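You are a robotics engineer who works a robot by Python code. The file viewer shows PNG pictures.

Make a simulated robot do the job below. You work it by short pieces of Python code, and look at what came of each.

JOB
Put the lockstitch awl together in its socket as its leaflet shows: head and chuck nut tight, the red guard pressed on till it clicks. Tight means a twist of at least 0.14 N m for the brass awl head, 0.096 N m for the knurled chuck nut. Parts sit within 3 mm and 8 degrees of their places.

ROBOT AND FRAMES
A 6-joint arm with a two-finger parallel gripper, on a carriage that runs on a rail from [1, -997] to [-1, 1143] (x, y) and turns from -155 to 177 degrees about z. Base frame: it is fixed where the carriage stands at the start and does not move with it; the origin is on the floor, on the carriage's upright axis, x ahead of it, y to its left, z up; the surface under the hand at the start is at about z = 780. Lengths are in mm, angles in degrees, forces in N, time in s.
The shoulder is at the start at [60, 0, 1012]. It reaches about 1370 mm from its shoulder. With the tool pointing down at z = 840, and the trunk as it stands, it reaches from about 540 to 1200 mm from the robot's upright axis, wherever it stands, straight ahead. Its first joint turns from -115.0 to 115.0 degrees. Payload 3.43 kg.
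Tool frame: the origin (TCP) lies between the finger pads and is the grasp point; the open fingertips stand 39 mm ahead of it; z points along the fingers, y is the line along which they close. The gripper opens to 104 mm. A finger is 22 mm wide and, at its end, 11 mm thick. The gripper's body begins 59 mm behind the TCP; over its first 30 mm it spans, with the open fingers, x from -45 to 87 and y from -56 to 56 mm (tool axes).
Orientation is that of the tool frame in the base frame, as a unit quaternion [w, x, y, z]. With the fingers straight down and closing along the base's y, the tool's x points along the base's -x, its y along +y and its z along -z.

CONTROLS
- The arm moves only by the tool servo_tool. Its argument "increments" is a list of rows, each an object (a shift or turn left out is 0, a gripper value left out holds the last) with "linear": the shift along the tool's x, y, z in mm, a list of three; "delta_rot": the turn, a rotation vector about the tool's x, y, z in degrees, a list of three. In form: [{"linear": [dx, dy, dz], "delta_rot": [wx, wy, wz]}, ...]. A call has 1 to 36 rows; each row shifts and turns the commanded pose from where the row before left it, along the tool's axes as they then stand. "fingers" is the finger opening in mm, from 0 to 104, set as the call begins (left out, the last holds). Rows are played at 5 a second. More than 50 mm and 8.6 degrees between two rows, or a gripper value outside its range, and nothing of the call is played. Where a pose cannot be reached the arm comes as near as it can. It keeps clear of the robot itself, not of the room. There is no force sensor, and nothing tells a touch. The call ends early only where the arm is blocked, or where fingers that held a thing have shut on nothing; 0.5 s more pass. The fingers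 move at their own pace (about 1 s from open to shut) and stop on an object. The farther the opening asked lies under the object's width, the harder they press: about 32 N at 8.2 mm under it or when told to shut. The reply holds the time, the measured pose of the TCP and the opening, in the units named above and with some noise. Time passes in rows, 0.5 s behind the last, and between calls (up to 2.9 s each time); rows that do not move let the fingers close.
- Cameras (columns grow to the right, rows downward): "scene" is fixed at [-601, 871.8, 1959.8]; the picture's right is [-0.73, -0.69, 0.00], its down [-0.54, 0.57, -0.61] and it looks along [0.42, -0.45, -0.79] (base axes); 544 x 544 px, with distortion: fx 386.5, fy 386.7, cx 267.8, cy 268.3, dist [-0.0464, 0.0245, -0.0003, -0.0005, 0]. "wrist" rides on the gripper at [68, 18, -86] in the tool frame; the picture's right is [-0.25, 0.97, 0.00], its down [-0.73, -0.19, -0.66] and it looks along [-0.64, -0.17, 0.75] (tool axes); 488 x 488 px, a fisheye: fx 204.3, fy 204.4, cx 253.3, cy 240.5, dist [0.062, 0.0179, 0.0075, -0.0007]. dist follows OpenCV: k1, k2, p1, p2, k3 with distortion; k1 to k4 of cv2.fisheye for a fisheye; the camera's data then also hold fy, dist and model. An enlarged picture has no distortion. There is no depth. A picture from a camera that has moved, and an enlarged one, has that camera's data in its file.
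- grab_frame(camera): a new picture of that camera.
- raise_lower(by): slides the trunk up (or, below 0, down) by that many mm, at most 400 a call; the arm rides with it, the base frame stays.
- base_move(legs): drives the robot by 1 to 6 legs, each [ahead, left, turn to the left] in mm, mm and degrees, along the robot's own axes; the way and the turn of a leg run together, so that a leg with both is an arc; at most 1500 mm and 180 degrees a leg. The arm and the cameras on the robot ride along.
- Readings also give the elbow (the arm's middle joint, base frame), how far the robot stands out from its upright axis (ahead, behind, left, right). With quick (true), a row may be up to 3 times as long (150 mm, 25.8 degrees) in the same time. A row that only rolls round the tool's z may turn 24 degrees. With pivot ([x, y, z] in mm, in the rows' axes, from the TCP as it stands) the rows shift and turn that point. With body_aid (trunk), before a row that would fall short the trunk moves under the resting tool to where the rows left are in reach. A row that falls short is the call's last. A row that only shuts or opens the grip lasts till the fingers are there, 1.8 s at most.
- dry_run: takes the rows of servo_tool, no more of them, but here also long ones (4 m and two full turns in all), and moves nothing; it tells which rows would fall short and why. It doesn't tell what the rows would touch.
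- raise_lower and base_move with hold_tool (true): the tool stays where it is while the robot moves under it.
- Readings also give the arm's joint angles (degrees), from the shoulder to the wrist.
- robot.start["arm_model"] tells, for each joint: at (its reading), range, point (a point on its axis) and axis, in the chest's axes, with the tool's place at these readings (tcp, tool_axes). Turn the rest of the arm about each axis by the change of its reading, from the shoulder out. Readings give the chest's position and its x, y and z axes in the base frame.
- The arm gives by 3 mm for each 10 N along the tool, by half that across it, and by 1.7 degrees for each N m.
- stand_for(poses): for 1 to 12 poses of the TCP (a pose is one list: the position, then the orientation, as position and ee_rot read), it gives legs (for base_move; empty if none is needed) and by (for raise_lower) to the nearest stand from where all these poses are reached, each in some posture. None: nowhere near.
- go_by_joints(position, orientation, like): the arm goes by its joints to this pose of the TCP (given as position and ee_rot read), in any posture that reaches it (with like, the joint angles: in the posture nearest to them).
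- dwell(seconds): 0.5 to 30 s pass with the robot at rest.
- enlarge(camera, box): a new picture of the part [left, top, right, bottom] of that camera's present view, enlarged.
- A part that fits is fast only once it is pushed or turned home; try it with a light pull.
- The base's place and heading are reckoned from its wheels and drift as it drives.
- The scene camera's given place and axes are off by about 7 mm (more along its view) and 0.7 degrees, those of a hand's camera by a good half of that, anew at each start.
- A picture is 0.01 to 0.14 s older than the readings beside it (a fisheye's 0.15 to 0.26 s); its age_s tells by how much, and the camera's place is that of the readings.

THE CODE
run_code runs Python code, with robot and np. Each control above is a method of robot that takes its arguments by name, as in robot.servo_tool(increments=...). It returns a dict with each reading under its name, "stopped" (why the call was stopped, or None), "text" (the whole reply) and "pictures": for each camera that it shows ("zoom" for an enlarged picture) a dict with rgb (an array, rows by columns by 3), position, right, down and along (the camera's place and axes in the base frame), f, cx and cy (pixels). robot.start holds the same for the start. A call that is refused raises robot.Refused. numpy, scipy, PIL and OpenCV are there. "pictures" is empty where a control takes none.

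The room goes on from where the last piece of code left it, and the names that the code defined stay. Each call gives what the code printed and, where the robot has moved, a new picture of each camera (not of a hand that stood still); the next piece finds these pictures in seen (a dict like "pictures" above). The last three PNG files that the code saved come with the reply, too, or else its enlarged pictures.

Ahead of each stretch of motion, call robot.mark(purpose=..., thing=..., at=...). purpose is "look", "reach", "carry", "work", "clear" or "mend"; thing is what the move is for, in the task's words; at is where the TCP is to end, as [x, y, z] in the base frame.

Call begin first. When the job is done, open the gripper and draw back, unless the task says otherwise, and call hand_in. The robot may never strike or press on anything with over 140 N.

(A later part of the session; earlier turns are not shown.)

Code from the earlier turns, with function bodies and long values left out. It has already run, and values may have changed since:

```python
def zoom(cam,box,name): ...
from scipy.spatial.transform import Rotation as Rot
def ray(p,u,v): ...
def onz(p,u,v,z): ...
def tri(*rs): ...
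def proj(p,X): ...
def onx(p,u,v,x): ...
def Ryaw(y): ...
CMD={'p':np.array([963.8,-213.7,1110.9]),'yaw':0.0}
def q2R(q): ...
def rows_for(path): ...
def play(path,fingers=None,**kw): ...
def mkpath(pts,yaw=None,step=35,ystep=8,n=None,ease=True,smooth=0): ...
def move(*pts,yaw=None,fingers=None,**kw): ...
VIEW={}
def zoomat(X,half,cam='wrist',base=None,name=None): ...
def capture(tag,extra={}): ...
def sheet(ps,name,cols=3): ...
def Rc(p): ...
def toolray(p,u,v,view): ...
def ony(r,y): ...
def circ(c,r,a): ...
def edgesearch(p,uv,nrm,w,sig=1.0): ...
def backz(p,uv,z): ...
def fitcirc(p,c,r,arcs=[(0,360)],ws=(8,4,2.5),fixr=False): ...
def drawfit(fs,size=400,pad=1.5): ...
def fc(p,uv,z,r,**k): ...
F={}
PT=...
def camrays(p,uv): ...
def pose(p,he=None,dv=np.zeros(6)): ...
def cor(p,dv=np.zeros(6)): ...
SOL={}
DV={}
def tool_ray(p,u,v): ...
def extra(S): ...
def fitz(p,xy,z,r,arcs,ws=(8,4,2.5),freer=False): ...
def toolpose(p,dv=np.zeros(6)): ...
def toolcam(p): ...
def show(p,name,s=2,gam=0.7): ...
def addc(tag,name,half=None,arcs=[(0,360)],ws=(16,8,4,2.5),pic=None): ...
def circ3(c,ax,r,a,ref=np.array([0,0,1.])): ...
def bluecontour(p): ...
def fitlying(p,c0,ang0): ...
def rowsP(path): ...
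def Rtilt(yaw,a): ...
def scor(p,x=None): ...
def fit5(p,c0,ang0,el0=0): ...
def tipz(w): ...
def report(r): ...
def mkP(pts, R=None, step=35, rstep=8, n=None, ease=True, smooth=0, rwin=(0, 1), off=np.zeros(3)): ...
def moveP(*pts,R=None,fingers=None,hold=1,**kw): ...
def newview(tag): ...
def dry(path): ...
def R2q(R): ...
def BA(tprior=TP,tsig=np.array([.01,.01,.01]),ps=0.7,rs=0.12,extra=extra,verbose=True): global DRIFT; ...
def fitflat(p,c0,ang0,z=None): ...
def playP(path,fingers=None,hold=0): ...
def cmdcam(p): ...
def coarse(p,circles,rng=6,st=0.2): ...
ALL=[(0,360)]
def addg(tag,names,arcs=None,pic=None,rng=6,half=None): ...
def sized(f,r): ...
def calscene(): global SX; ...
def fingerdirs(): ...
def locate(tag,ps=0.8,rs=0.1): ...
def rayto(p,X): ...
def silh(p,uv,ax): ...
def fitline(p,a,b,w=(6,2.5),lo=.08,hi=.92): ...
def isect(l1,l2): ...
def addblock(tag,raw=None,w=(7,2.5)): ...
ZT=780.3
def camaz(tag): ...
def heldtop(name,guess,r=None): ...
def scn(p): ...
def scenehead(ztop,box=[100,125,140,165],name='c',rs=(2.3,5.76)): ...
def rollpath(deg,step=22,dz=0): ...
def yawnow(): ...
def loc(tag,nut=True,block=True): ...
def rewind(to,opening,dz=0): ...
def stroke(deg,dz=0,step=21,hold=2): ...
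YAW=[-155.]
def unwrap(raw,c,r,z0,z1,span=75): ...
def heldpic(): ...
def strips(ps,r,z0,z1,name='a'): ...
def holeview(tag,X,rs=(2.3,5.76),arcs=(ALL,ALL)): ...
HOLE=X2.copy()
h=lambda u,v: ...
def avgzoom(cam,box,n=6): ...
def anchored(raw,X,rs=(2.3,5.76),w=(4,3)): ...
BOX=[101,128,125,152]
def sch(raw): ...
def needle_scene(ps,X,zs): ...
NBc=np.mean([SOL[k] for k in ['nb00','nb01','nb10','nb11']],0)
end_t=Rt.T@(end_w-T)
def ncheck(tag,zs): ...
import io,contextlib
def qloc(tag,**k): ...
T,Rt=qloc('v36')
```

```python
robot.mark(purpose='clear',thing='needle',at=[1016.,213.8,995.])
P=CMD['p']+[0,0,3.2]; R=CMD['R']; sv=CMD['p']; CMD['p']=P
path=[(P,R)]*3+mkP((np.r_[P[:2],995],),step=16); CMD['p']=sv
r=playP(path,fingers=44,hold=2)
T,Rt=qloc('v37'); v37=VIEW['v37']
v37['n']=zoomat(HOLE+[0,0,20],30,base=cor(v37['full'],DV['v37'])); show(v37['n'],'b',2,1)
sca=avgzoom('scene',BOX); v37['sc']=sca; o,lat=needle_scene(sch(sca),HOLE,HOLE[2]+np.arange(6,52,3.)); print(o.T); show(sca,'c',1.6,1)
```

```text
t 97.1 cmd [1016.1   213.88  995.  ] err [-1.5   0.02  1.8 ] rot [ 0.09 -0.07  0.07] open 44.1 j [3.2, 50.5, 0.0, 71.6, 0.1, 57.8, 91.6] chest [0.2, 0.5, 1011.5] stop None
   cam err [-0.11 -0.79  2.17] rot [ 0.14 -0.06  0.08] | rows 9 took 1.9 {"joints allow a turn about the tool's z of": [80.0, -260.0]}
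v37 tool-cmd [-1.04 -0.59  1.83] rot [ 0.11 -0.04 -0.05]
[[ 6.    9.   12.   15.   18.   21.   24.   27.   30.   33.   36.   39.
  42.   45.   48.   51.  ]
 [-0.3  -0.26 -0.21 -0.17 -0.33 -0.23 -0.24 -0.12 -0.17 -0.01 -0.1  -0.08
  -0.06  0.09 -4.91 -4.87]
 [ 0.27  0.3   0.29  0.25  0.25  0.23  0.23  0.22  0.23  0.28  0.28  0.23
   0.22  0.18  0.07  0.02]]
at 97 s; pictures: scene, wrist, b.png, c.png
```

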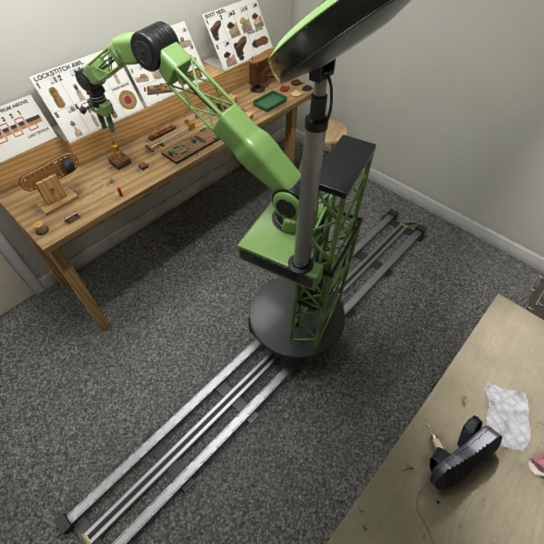

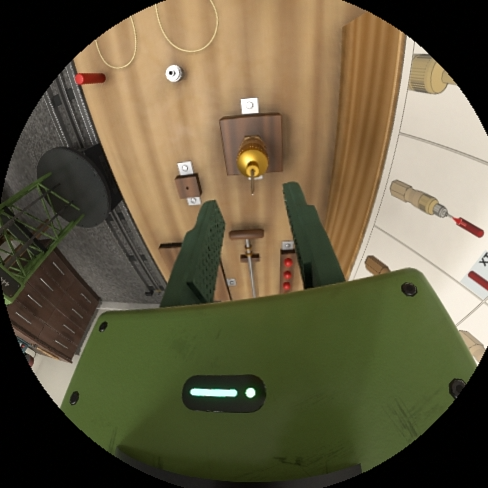

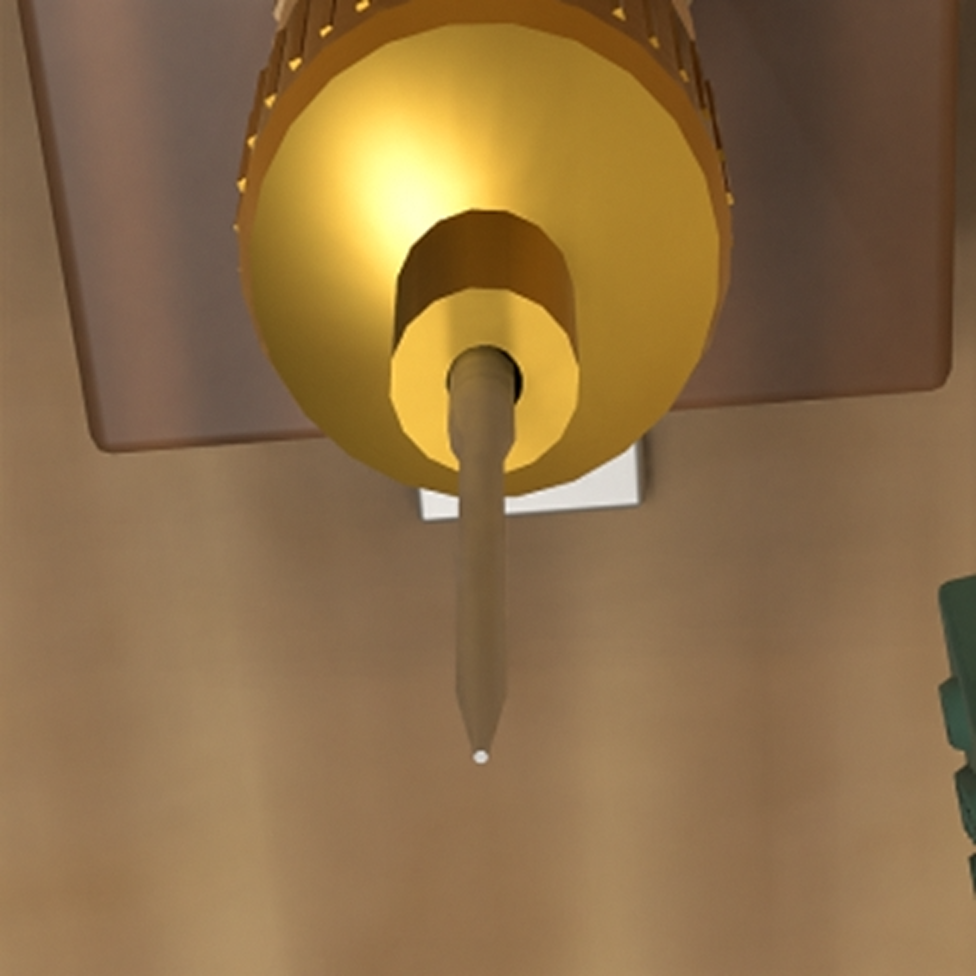

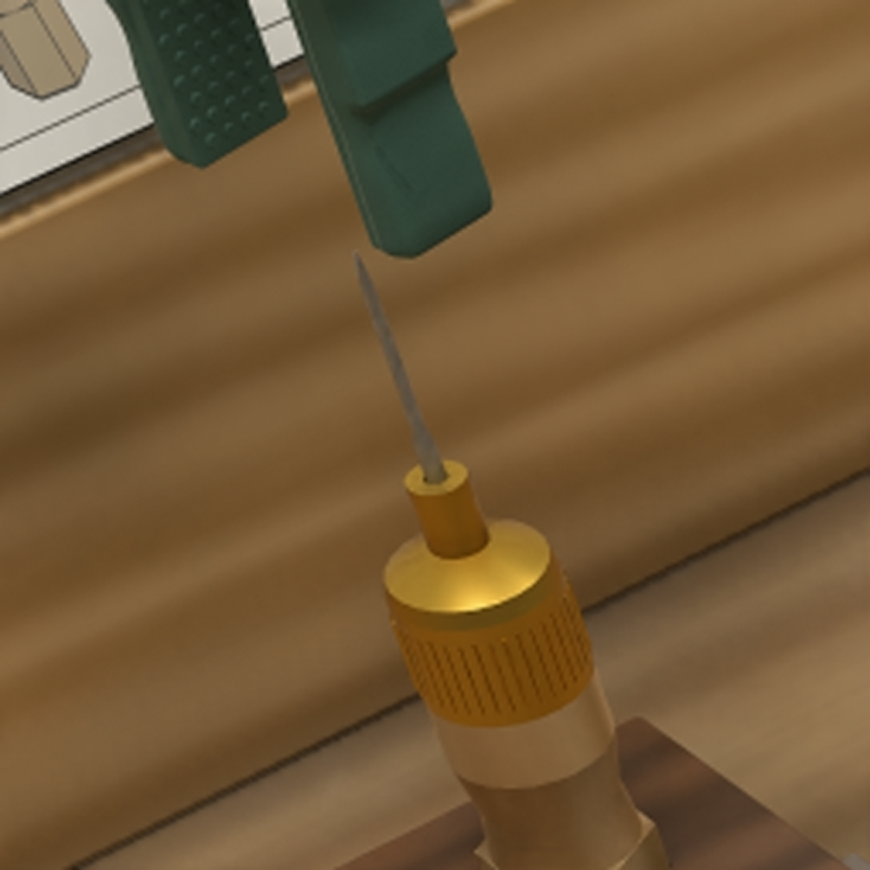

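```python
p=cor(v37['n'],DV['v37']); TIP,e_=tri(ray(p,*h(481,757)),ray(sch(v37['sc']),357.5/1.6,253/1.6)); print('tip',TIP-HOLE,e_)
b=cor(VIEW['v23']['full'],DV['v23']); print('thread',[onz(b,*q,781)[:2] for q in [(374,70),(378,92),(385,45),(400,36)]])
NU=SOL['nuthole'][:3].copy(); OFF=np.array([-0.5,-0.4,1.0])
Pd=np.r_[NU[:2],ZT+3.5+tipz(21.4)]-OFF
robot.mark(purpose='reach',thing='knurled chuck nut',at=[float(v) for v in Pd])
r=moveP([935,307,998],Pd+[0,0,90],Pd+[0,0,30],R=Ryaw(60),fingers=42,smooth=3,step=25,rstep=8.4,hold=3); YAW[0]=60.
T,Rt=qloc('v38'); print('nut top in tool',Rt.T@(NU-T))
sheet([drawfit(F['v38','nuthole'],500,7)],'a',1)
```

```text
tip [-0.24 -0.46 47.54] [0.2, 0.2]
thread [array([945.59, 347.06]), array([966.26, 350.33]), array([923.88, 359.99]), array([916.28, 376.29])]
t 101.6 cmd [922.52 322.02 837.5 ] err [-1.92  0.48  2.  ] rot [0.14 0.21 0.36] open 40.7 j [-4.6, 54.2, 0.0, 86.3, 0.2, 39.5, -40.9] chest [0.2, 0.5, 1011.5] stop None
   cam err [-3.   -0.78  1.3 ] rot [0.1  0.03 0.37] | rows 22 took 4.5 {"joints allow a turn about the tool's z of": [210.0, -130.0]}
v38 tool-cmd [-0.79 -0.59 -0.19] rot [0.09 0.02 0.36]
nut top in tool [-0.26 -0.19 33.18]
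at 102 s; pictures: scene, wrist, a.png
```

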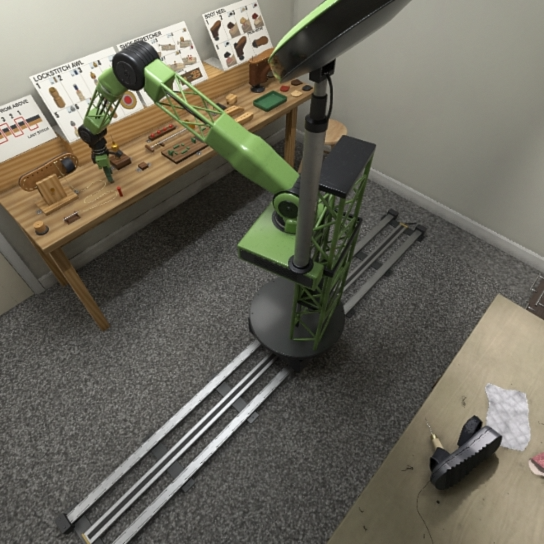

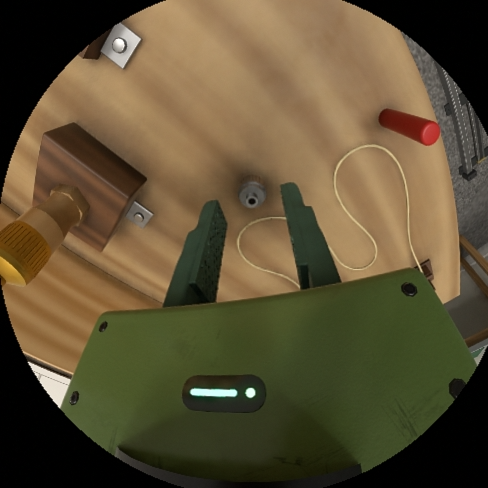

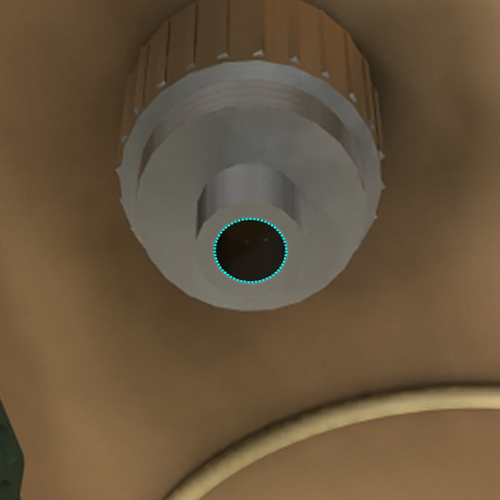

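```python
for k in [k for k in PT if k[0]=='v38']: del PT[k]
def loc2(tag,new=True):
    if new: newview(tag)
    fs=addg(tag,['nuthole'])
    b=cor(VIEW[tag]['full']); raw=zoomat(SOL['scrA'][:3],24,base=b); p=cor(raw); S=SOL['scrA']
    o=coarse(p,[(S[:3],4.55,ALL)],6); f=fitcirc(p,S[:3]+o,4.55,ws=(3,2),fixr=True); F[tag,'scrA']=f; fs.append(f)
    locate(tag,ps=1.2); return (*toolpose(VIEW[tag]['full'],DV[tag]),fs)
T,Rt,fs=loc2('v38',False); e=Rt.T@(NU-T); print('nut top in tool',e)
v38=VIEW['v38']; v38['guard']=zoom('wrist',[370,95,450,165],'b')
sheet([drawfit(f,400,2) for f in fs],'a',2)
```

```text
v38 nuthole [-1.62  0.43  0.  ] 2.735 2.697 0.009
v38 dv [ 1.82  0.12 -0.65 -0.06  0.01 -0.14] tool-cmd [-1.08 -0.87  0.58] [0.04 0.04 0.24]
nut top in tool [-0.69 -0.3  33.95]
at 102 s; pictures: b.png, a.png
```

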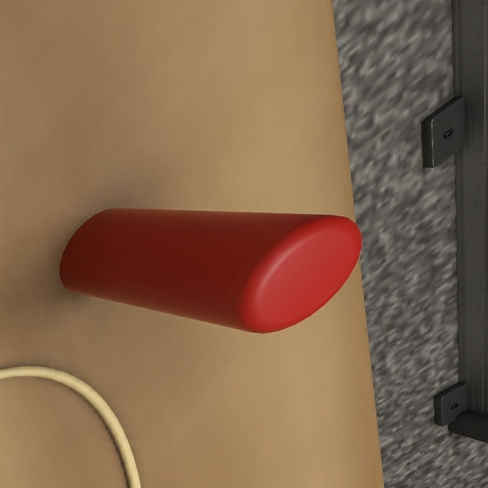

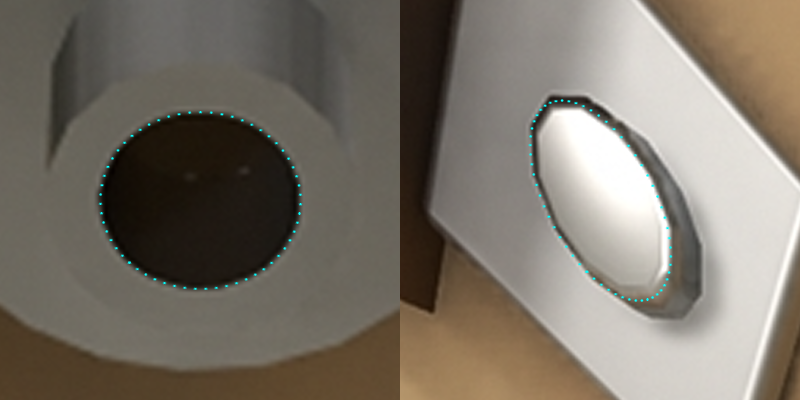

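```python
Pd=np.r_[(CMD['p']+CMD['R']@np.r_[e[:2]*0.8,0])[:2],Pd[2]+0.3]
r=moveP(Pd+[0,0,20],Pd+[0,0,2],step=10,hold=3)
T,Rt,fs=loc2('v39'); e=Rt.T@(NU-T); print('nut top in tool',e)
v39=VIEW['v39']; v39['n']=zoom('wrist',[218,175,288,245],'b'); p=cor(v39['n'],DV['v39'])
f1=fitcirc(p,NU,4.1,ws=(4,3,2)); print(f1['r'],f1['c']-NU)
f2=fitz(p,NU,NU[2]-6,9.1,ALL,ws=(6,4,2),freer=True); print(f2['r'],f2['c']-NU)
a0=np.degrees(np.arctan2(*(p['position']-NU)[[1,0]]))
f3=fitz(p,NU,NU[2]-10.5,10.6,[(a0-90,a0+90)],ws=(6,4,2),freer=True); print(f3['r'],f3['c']-NU)
f4=fitz(p,NU,ZT,f3['r'],[(a0-60,a0+60)],ws=(6,4,2)); print(f4['r'],f4['c']-NU)
sheet([drawfit([f1,f2,f3,f4],800,1.3)],'a',1)
```

```text
t 103.1 cmd [923.   322.38 809.8 ] err [-1.6   0.42  0.6 ] rot [0.14 0.21 0.26] open 40.7 j [-4.6, 55.9, 0.0, 86.2, 0.2, 37.8, -40.9] chest [0.2, 0.5, 1011.5] stop None
   cam err [-2.07  0.25  0.44] rot [ 0.01 -0.11  0.26] | rows 7 took 1.5 {"joints allow a turn about the tool's z of": [210.0, -130.0]}
v39 nuthole [-1.55  0.35  0.  ] 2.702 2.697 0.005
v39 dv [ 1.25 -0.34  0.53 -0.08  0.01 -0.1 ] tool-cmd [-0.75 -0.33  0.89] [-0.07 -0.1   0.16]
nut top in tool [0.49 0.01 6.56]
4.18385451272901 [0.03 0.07 0.  ]
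8.977284795849139 [ 0.    0.   -5.93]
10.465138135864752 [  0.     0.   -10.42]
10.465138135864752 [  0.     0.   -23.98]
at 103 s; pictures: scene, wrist, b.png, a.png
```

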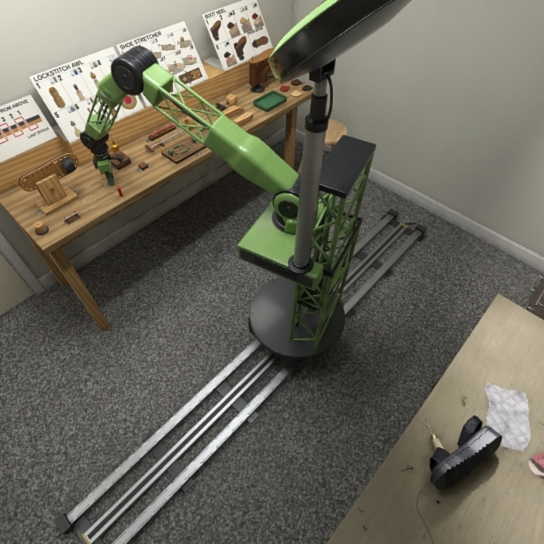

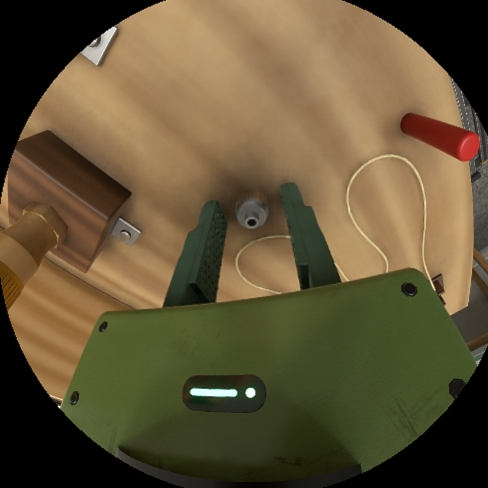

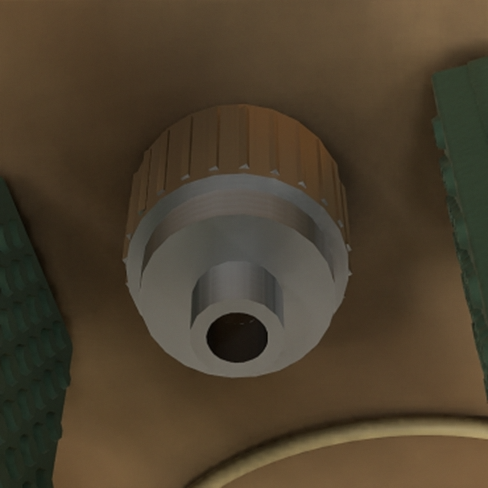

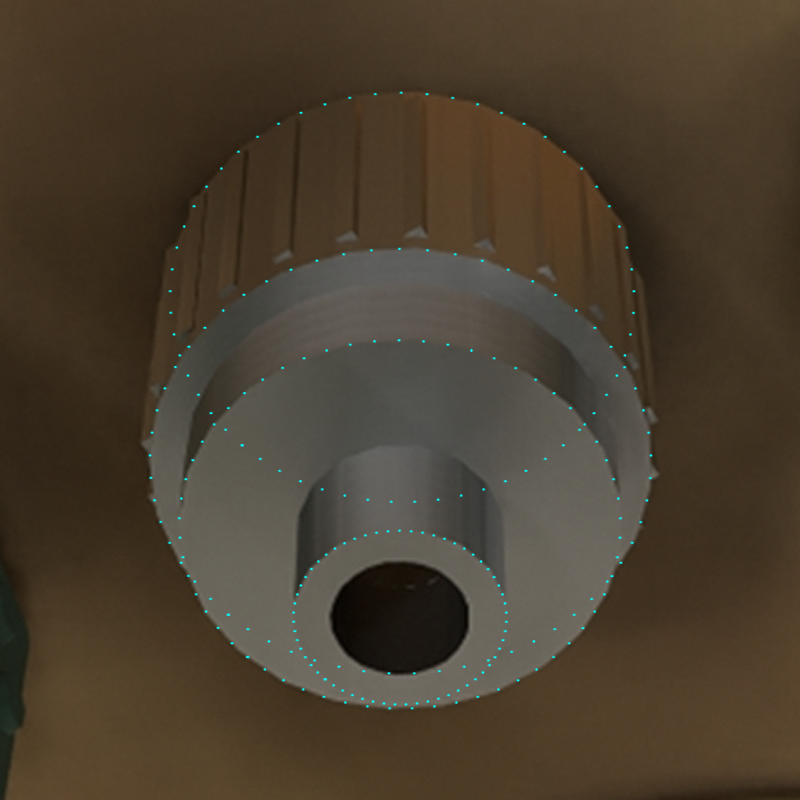

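```python
r=playP([(CMD['p']+CMD['R']@np.array([0.35,0,2.0]),CMD['R'])],fingers=27,hold=0)
r=playP([],fingers=15.5,hold=3)
T,Rt,fs=loc2('v40'); e=Rt.T@(NU-T); print('nut top in tool',e); NTt=e.copy(); Nax=Rt.T@np.array([0,0,-1.]); print(Nax*57.3)
v40=VIEW['v40']; v40['n']=zoom('wrist',[218,175,288,245],'b'); show(v40['n'],'b',1.6)
```

```text
t 103.8 cmd [922.83 322.07 807.8 ] err [-0.73  0.13 -0.  ] rot [0.14 0.21 0.26] open 27.2 j [-4.6, 56.1, 0.0, 86.1, 0.2, 37.7, -40.9] chest [0.2, 0.5, 1011.5] stop None
   cam err [-0.67 -0.29  2.5 ] rot [ 0.16 -0.02  0.2 ] | rows 1 took 0.7 {"joints allow a turn about the tool's z of": [210.0, -130.0]}
t 104.8 cmd [922.83 322.07 807.8 ] err [-0.73  0.13 -0.  ] rot [0.14 0.21 0.26] open 20.1 j [-4.6, 56.1, 0.0, 86.1, 0.2, 37.7, -40.9] chest [0.2, 0.5, 1011.5] stop None
   cam err [-0.67 -0.29  2.4 ] rot [ 0.16 -0.02  0.2 ] | rows 3 took 1.0 {"joints allow a turn about the tool's z of": [210.0, -130.0]}
v40 nuthole [0.95 0.97 0.  ] 2.761 2.697 0.005
v40 dv [ 0.07 -0.02 -1.14 -0.29  0.01  0.31] tool-cmd [-0.89 -0.5   0.99] [-0.13 -0.01  0.5 ]
nut top in tool [-0.08 -0.04  4.66]
[-0.1   0.08 57.29]
at 105 s; pictures: scene, wrist, b.png
```

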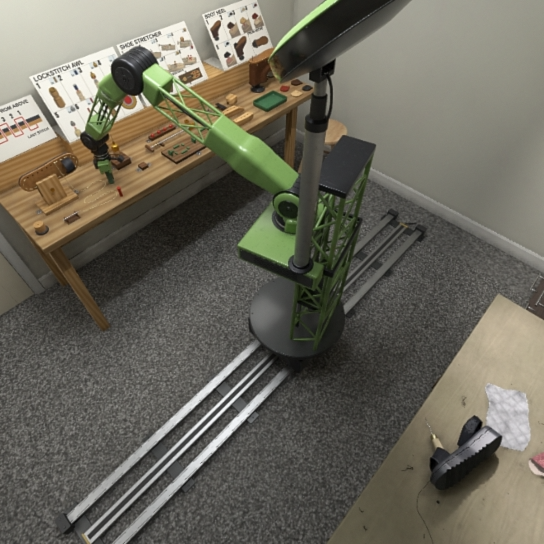

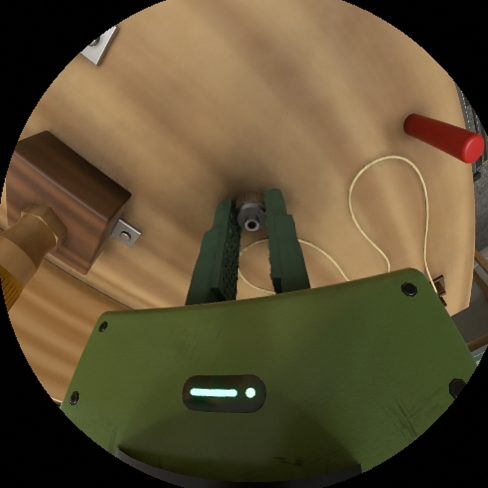

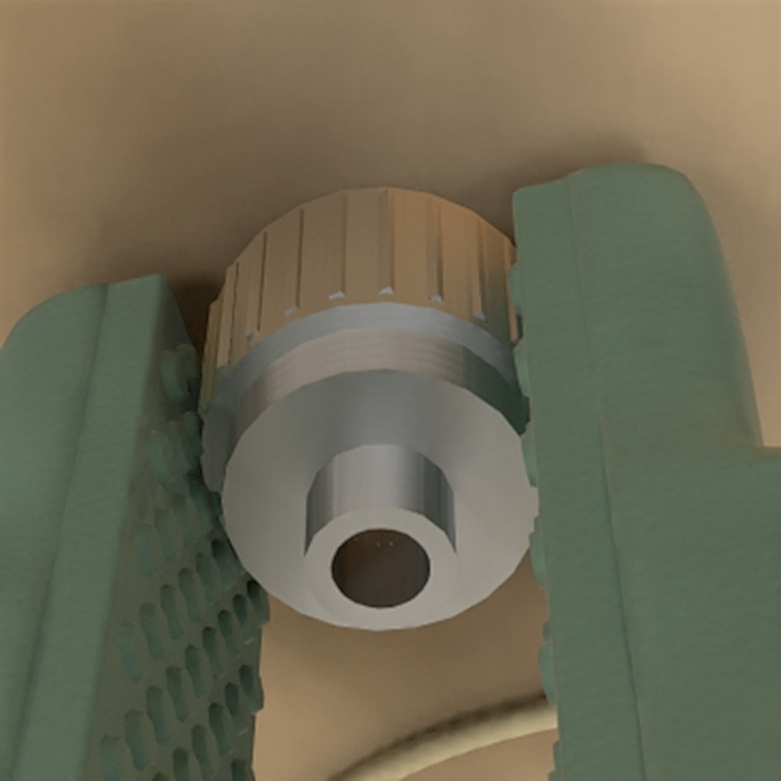

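```python
AX=np.array([1015.3,214.3])
Pa=np.r_[AX,TIP[2]+27+28.66-1]
robot.mark(purpose='carry',thing='knurled chuck nut',at=[float(AX[0]),float(AX[1]),float(HOLE[2]-10+28.66)])
r=moveP(CMD['p']+[0,0,190],[985,250,1030],Pa+[0,0,16],Pa,R=Ryaw(178),smooth=3,rwin=(0.06,0.97),step=26,rstep=8.4,hold=3); YAW[0]=178.
v41=newview('v41'); b=cor(v41['full'])
v41['n']=zoom('wrist',[208,148,298,238],'b'); show(v41['n'],'b',2)
sca=avgzoom('scene',[94,118,130,154]); v41['sc']=sca; show(sca,'c',1.6,1)
fh=heldtop('nuthole',NTt); print(fh['c'],fh['r']); fh2=heldtop('nuthole',NTt+[0,0,5.93],8.98); print(fh2['c'],fh2['r'])
im=addblock('v41',w=(10,2.5)); sheet([im,drawfit([fh2],488)],'a',2)
```

```text
t 109.1 cmd [1015.3  214.3 1007.1] err [-0.9  1.5  0.3] rot [-0.35 -0.11  0.17] open 20.1 j [3.0, 50.0, 0.0, 71.0, -0.4, 58.9, -166.1] chest [0.2, 0.5, 1011.5] stop None
   cam err [-0.41  0.25  1.93] rot [-0.22 -0.2   0.18] | rows 21 took 4.3 {"joints allow a turn about the tool's z of": [330.0, 0.0]}
[-0.11 -0.03  4.66] 2.7231787462867545
[ 0.05 -0.06 10.59] 8.95885002240701
v41 block inliers [50, 32, 50, 49]
at 109 s; pictures: scene, wrist, b.png, c.png, a.png
```

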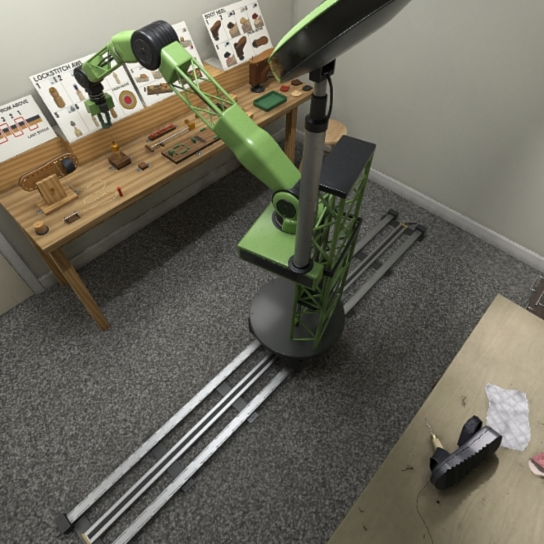

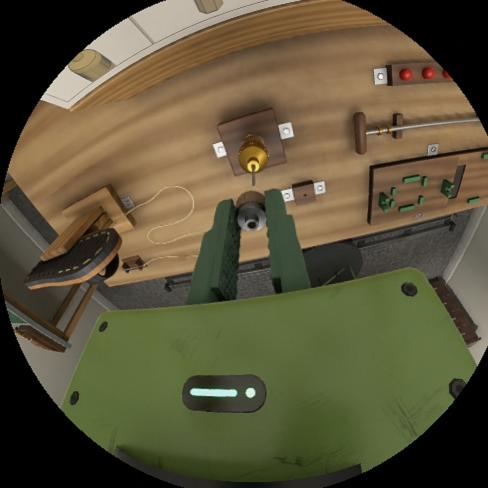

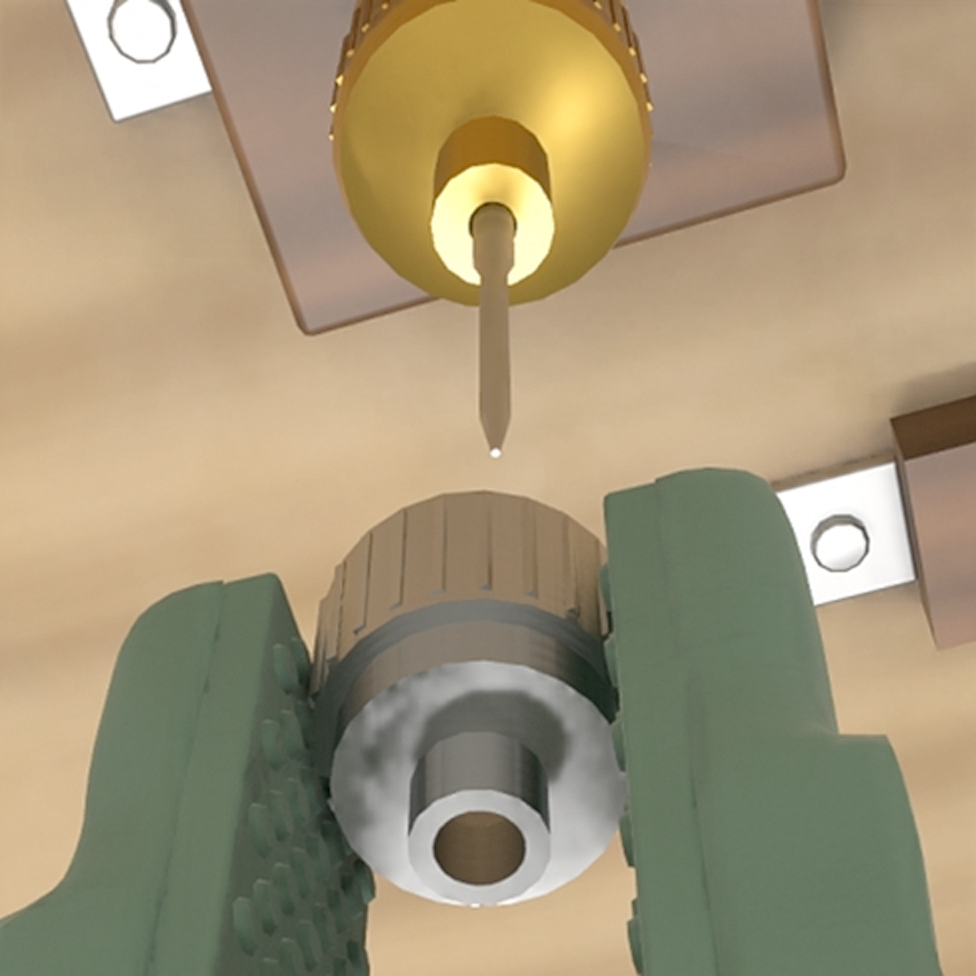

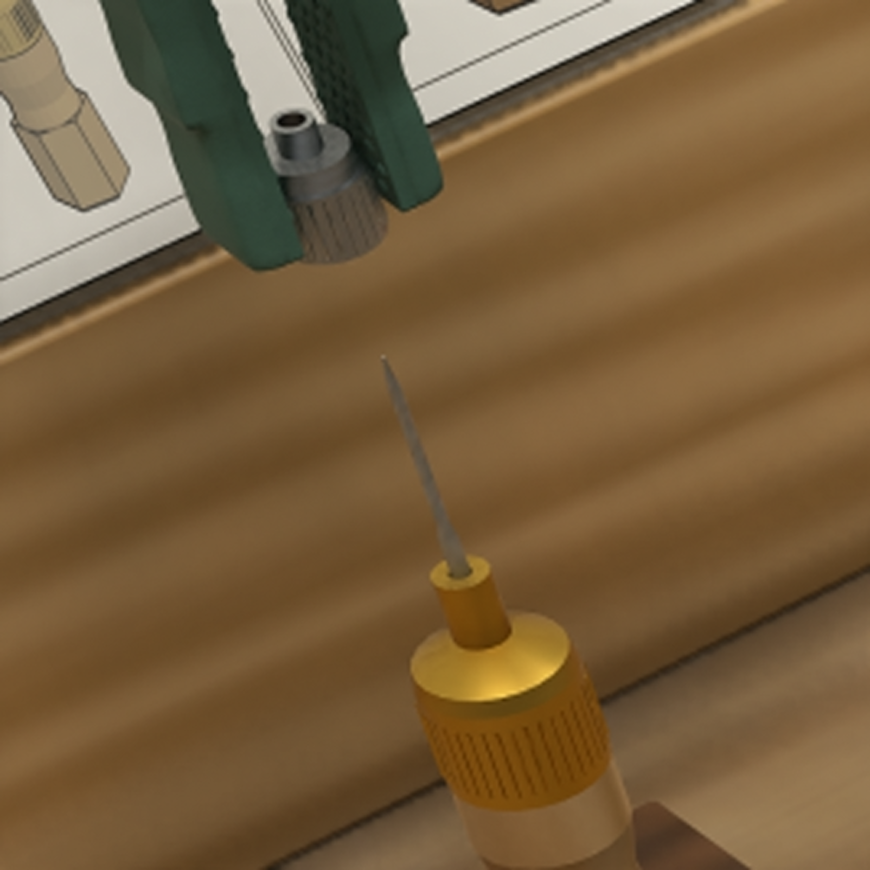

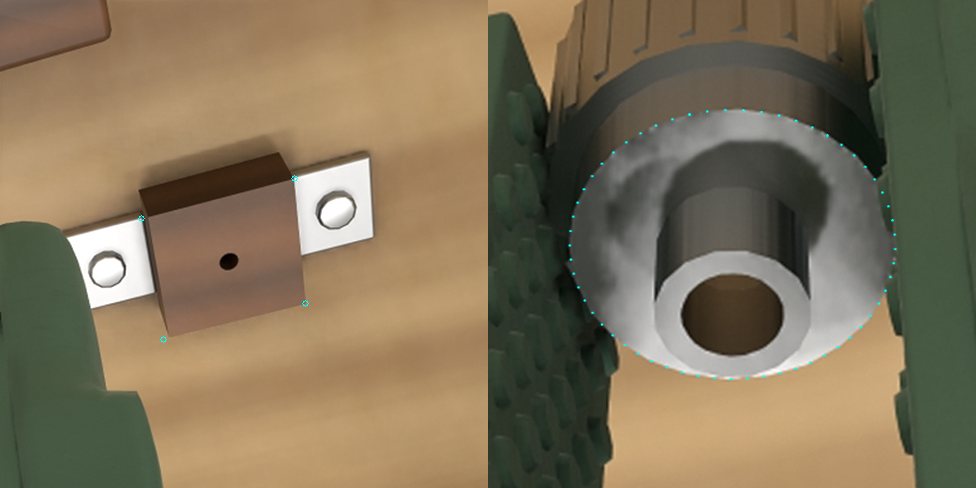

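```python
SOL['nbh']=np.r_[NBc,2.3]; SOL['tip2']=TIP.copy()
SOL['top2'][:3]=HOLE+[0,-0.15,0]
def loc3(tag,new=True,head=True):
    if new: newview(tag)
    a0=camaz(tag); fs=addg(tag,['nbh'])
    if head: fs+=addg(tag,['top2'],[[(a0-head,a0+head)]],rng=3)
    locate(tag,ps=1.2); addblock(tag,w=(3,2))
    locate(tag,ps=1.2); return (*toolpose(VIEW[tag]['full'],DV[tag]),fs)
for k in [k for k in PT if k[0]=='v41']: del PT[k]
PT['v41','tip2']=(v41['n'],h(495.5,452.5))
T,Rt,fs=loc3('v41',False,140)
NTt=np.array([-0.03,-0.04,4.66]); top=T+Rt@NTt; print('nut top rel tip',top-TIP)
p=cor(v41['n'],DV['v41']); ps=sch(v41['sc'])
o=coarse(ps,[(top,2.7,ALL),(top,4.18,ALL)],4); ft=fitcirc(ps,top+o,2.7,ws=(3,2))
Xn,e_=tri(rayto(ps,ft['c']),rayto(p,top)); Xt,e2=tri(ray(ps,383.5/1.6,356/1.6),ray(p,*h(495.5,452.5))); print('tri',Xn-Xt,e_,e2,Xt-TIP)
sheet([drawfit(f,400,2) for f in fs+[ft]],'a',3)
```

```text
v41 nbh [ 0.01 -0.29  0.  ] 2.361 2.3 0.014
v41 top2 [-0.53  0.07  0.  ] 5.76 5.76 0.03
v41 dv [ 0.98 -0.36 -0.79  0.06  0.19 -0.09] tool-cmd [0.28 0.11 1.4 ] [-0.16 -0.01  0.09]
v41 block inliers [50, 44, 50, 49]
v41 dv [ 0.98 -0.36 -0.81  0.06  0.2  -0.09] tool-cmd [0.28 0.11 1.37] [-0.16 -0.    0.09]
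nut top rel tip [ 0.33  1.57 51.37]
tri [ 0.09  1.44 50.93] [0.17, 0.17] [0.02, 0.02] [0.21 0.3  0.31]
at 109 s; pictures: a.png
```

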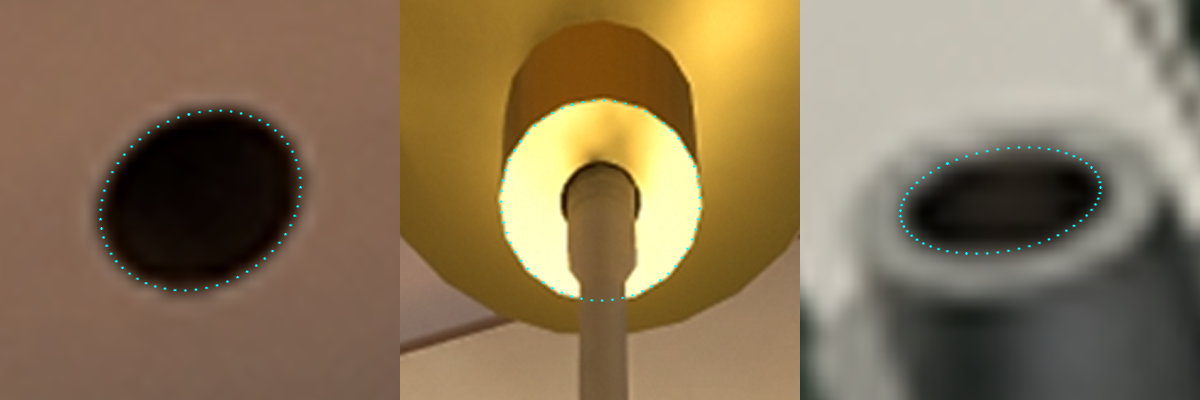

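```python
AX=CMD['p'][:2]+[-0.15,-1.25]
z0=CMD['p'][2]
r=moveP(np.r_[AX,z0-15],np.r_[AX,z0-57],step=9,hold=3)
def nutcheck(tag,head,box=[100,126,128,154]):
    with contextlib.redirect_stdout(io.StringIO()): T,Rt,fs=loc3(tag,True,head)
    fh2=heldtop('nuthole',NTt+[0,0,5.93],8.98)
    top=T+Rt@NTt; print('tool-cmd',T-CMD['p'],'rot',Rot.from_matrix(Rt@CMD['R'].T).as_rotvec(degrees=True),'top rel boss',top-SOL['top2'][:3],'held',fh2['c'],round(fh2['r'],2))
    sca=avgzoom('scene',box); ps=sch(sca); c=top-[0,0,5.93]
    o=coarse(ps,[(top,4.18,[(40,280)]),(c,8.98,[(80,240)])],3,0.1); p=cor(VIEW[tag]['full'],DV[tag])
    X,e_=tri(rayto(ps,top+o),rayto(p,top)); print('tri top rel boss',X-HOLE,e_)
    VIEW[tag]['n']=zoom('wrist',[208,160,298,250],'b'); show(VIEW[tag]['n'],'b',1.7); show(sca,'c',1.5,1)
    return top
top=nutcheck('v42',50)
```

```text
t 111.4 cmd [1015.15  213.05  950.1 ] err [-1.05 -1.05  0.8 ] rot [-0.35 -0.11  0.05] open 20.1 j [3.2, 52.4, 0.0, 73.3, -0.4, 54.2, -166.2] chest [0.2, 0.5, 1011.5] stop None
   cam err [-1.01 -2.43  2.16] rot [-0.22 -0.17  0.21] | rows 11 took 2.3 {"joints allow a turn about the tool's z of": [330.0, 0.0]}
tool-cmd [ 0.14 -1.28  1.03] rot [-0.15 -0.    0.03] top rel boss [-0.19 -1.38 41.57] held [ 0.05 -0.06 10.59] 8.96
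tri top rel boss [-0.42 -1.54 41.29] [0.08, 0.08]
at 111 s; pictures: scene, wrist, b.png, c.png
```

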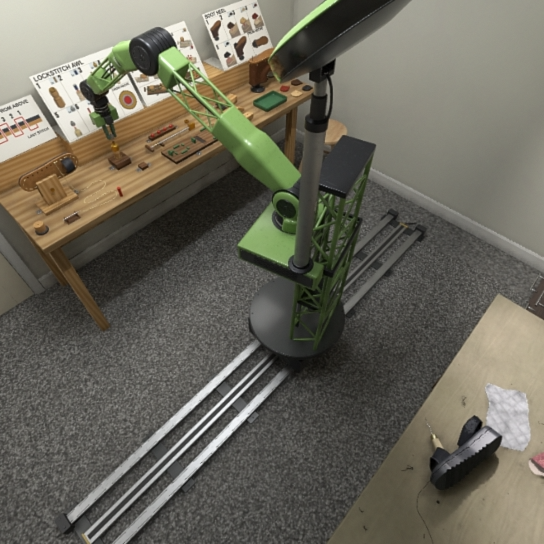

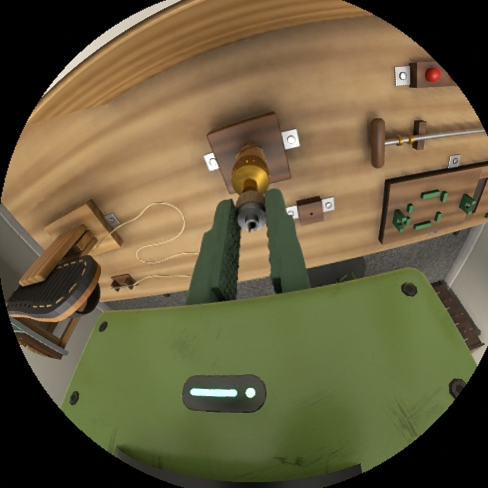

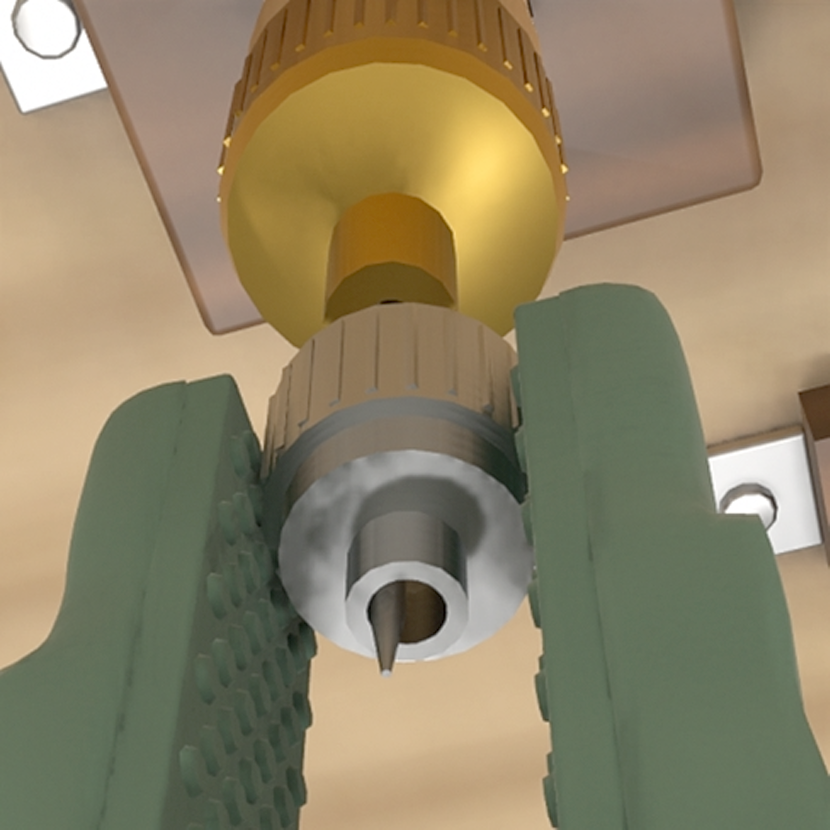

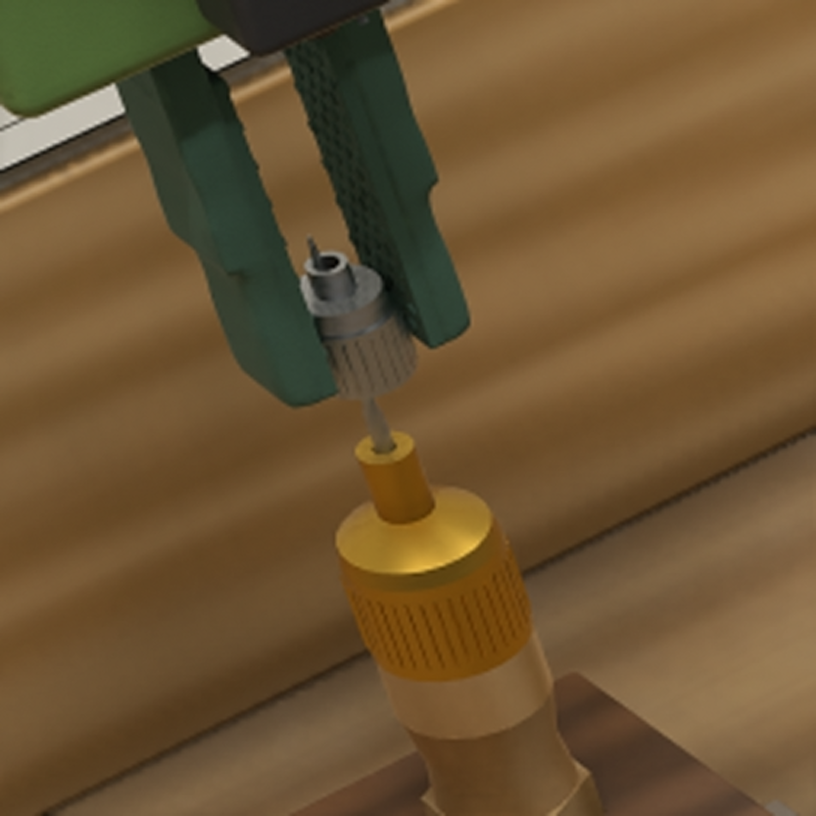

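```python
AX=AX+[0.25,0.85]; z0=CMD['p'][2]
r=moveP(np.r_[AX,z0-2],np.r_[AX,z0-15],step=6,hold=3)
top=nutcheck('v43',0)
```

```text
t 112.9 cmd [1015.4  213.9  935.1] err [-0.1  1.1  0.5] rot [-0.35 -0.11  0.05] open 20.1 j [3.1, 53.1, 0.0, 73.6, -0.4, 53.1, -166.1] chest [0.2, 0.5, 1011.5] stop None
   cam err [ 0.29 -0.89  1.47] rot [-0.19 -0.26  0.16] | rows 7 took 1.5 {"joints allow a turn about the tool's z of": [330.0, 0.0]}
tool-cmd [-1.23 -0.43  0.8 ] rot [-0.17 -0.25  0.14] top rel boss [-1.29  0.31 26.34] held [ 0.06 -0.07 10.59] 8.96
tri top rel boss [-1.12  0.2  26.53] [0.09, 0.09]
at 113 s; pictures: scene, wrist, b.png, c.png
```

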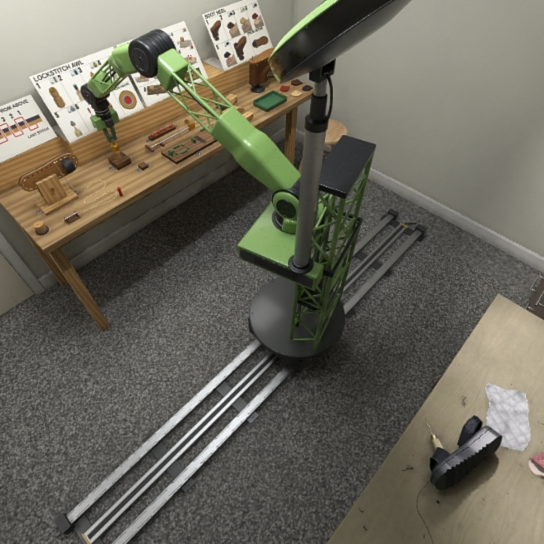

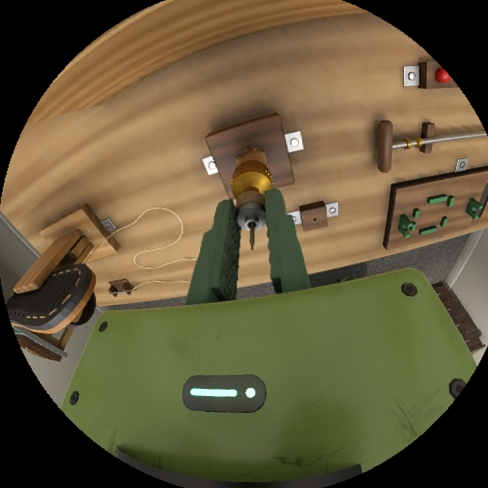

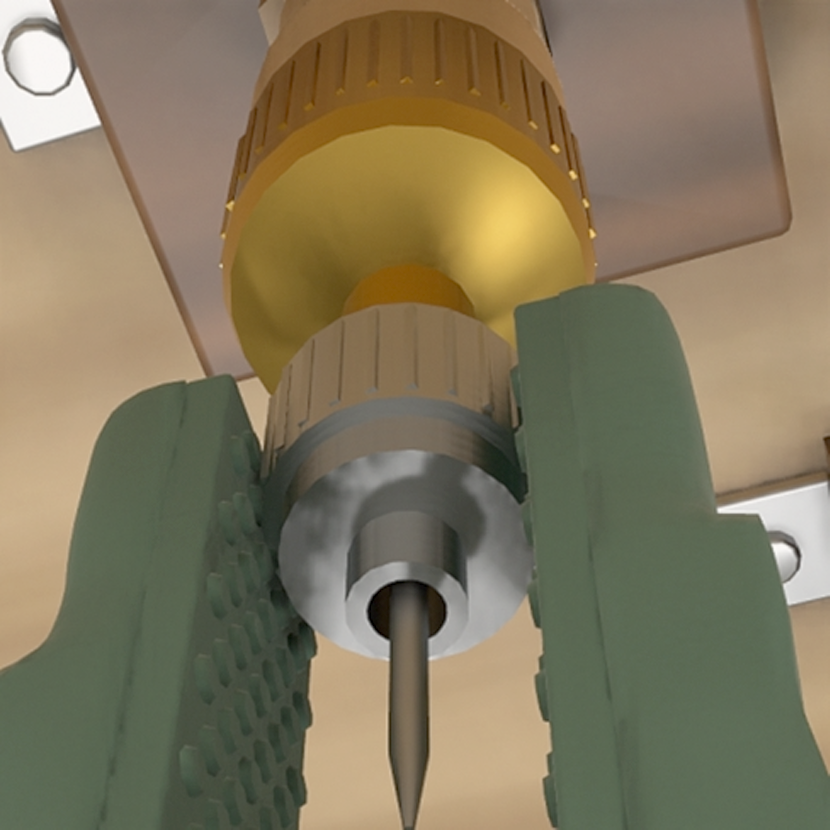

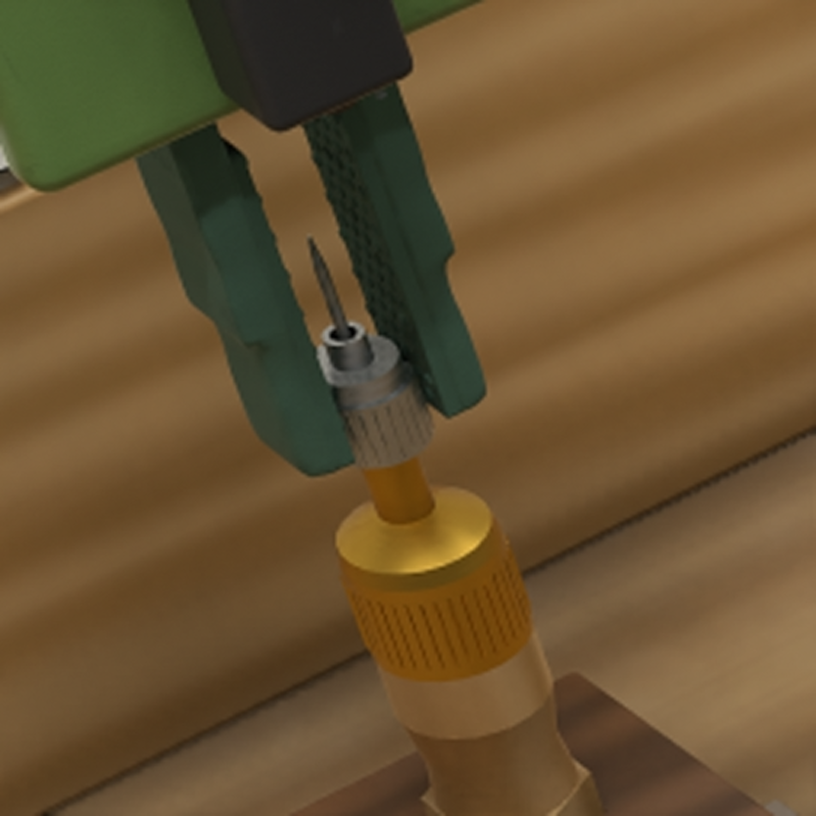

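```python
AX=AX+[0.65,-0.05]; z0=CMD['p'][2]; R=CMD['R']
r=playP([(np.r_[AX,z0-d],R) for d in (0.8,1.8,3.0,4.2,5.4)],hold=2)
top=nutcheck('v44',0)
```

```text
t 114.4 cmd [1016.05  213.85  929.7 ] err [-0.25  0.15  0.6 ] rot [-0.35 -0.11  0.05] open 20.1 j [3.1, 53.5, 0.0, 73.6, -0.4, 52.8, -166.1] chest [0.2, 0.5, 1011.5] stop None
   cam err [-0.78 -1.54  1.  ] rot [-0.23 -0.13  0.2 ] | rows 7 took 1.5 {"joints allow a turn about the tool's z of": [330.0, 0.0]}
tool-cmd [-1.   -0.53 -0.05] rot [-0.2  -0.16  0.18] top rel boss [-0.42  0.16 20.09] held [ 0.06 -0.07 10.59] 8.96
tri top rel boss [-0.04 -0.03 20.6 ] [0.07, 0.07]
at 114 s; pictures: scene, wrist, b.png, c.png
```

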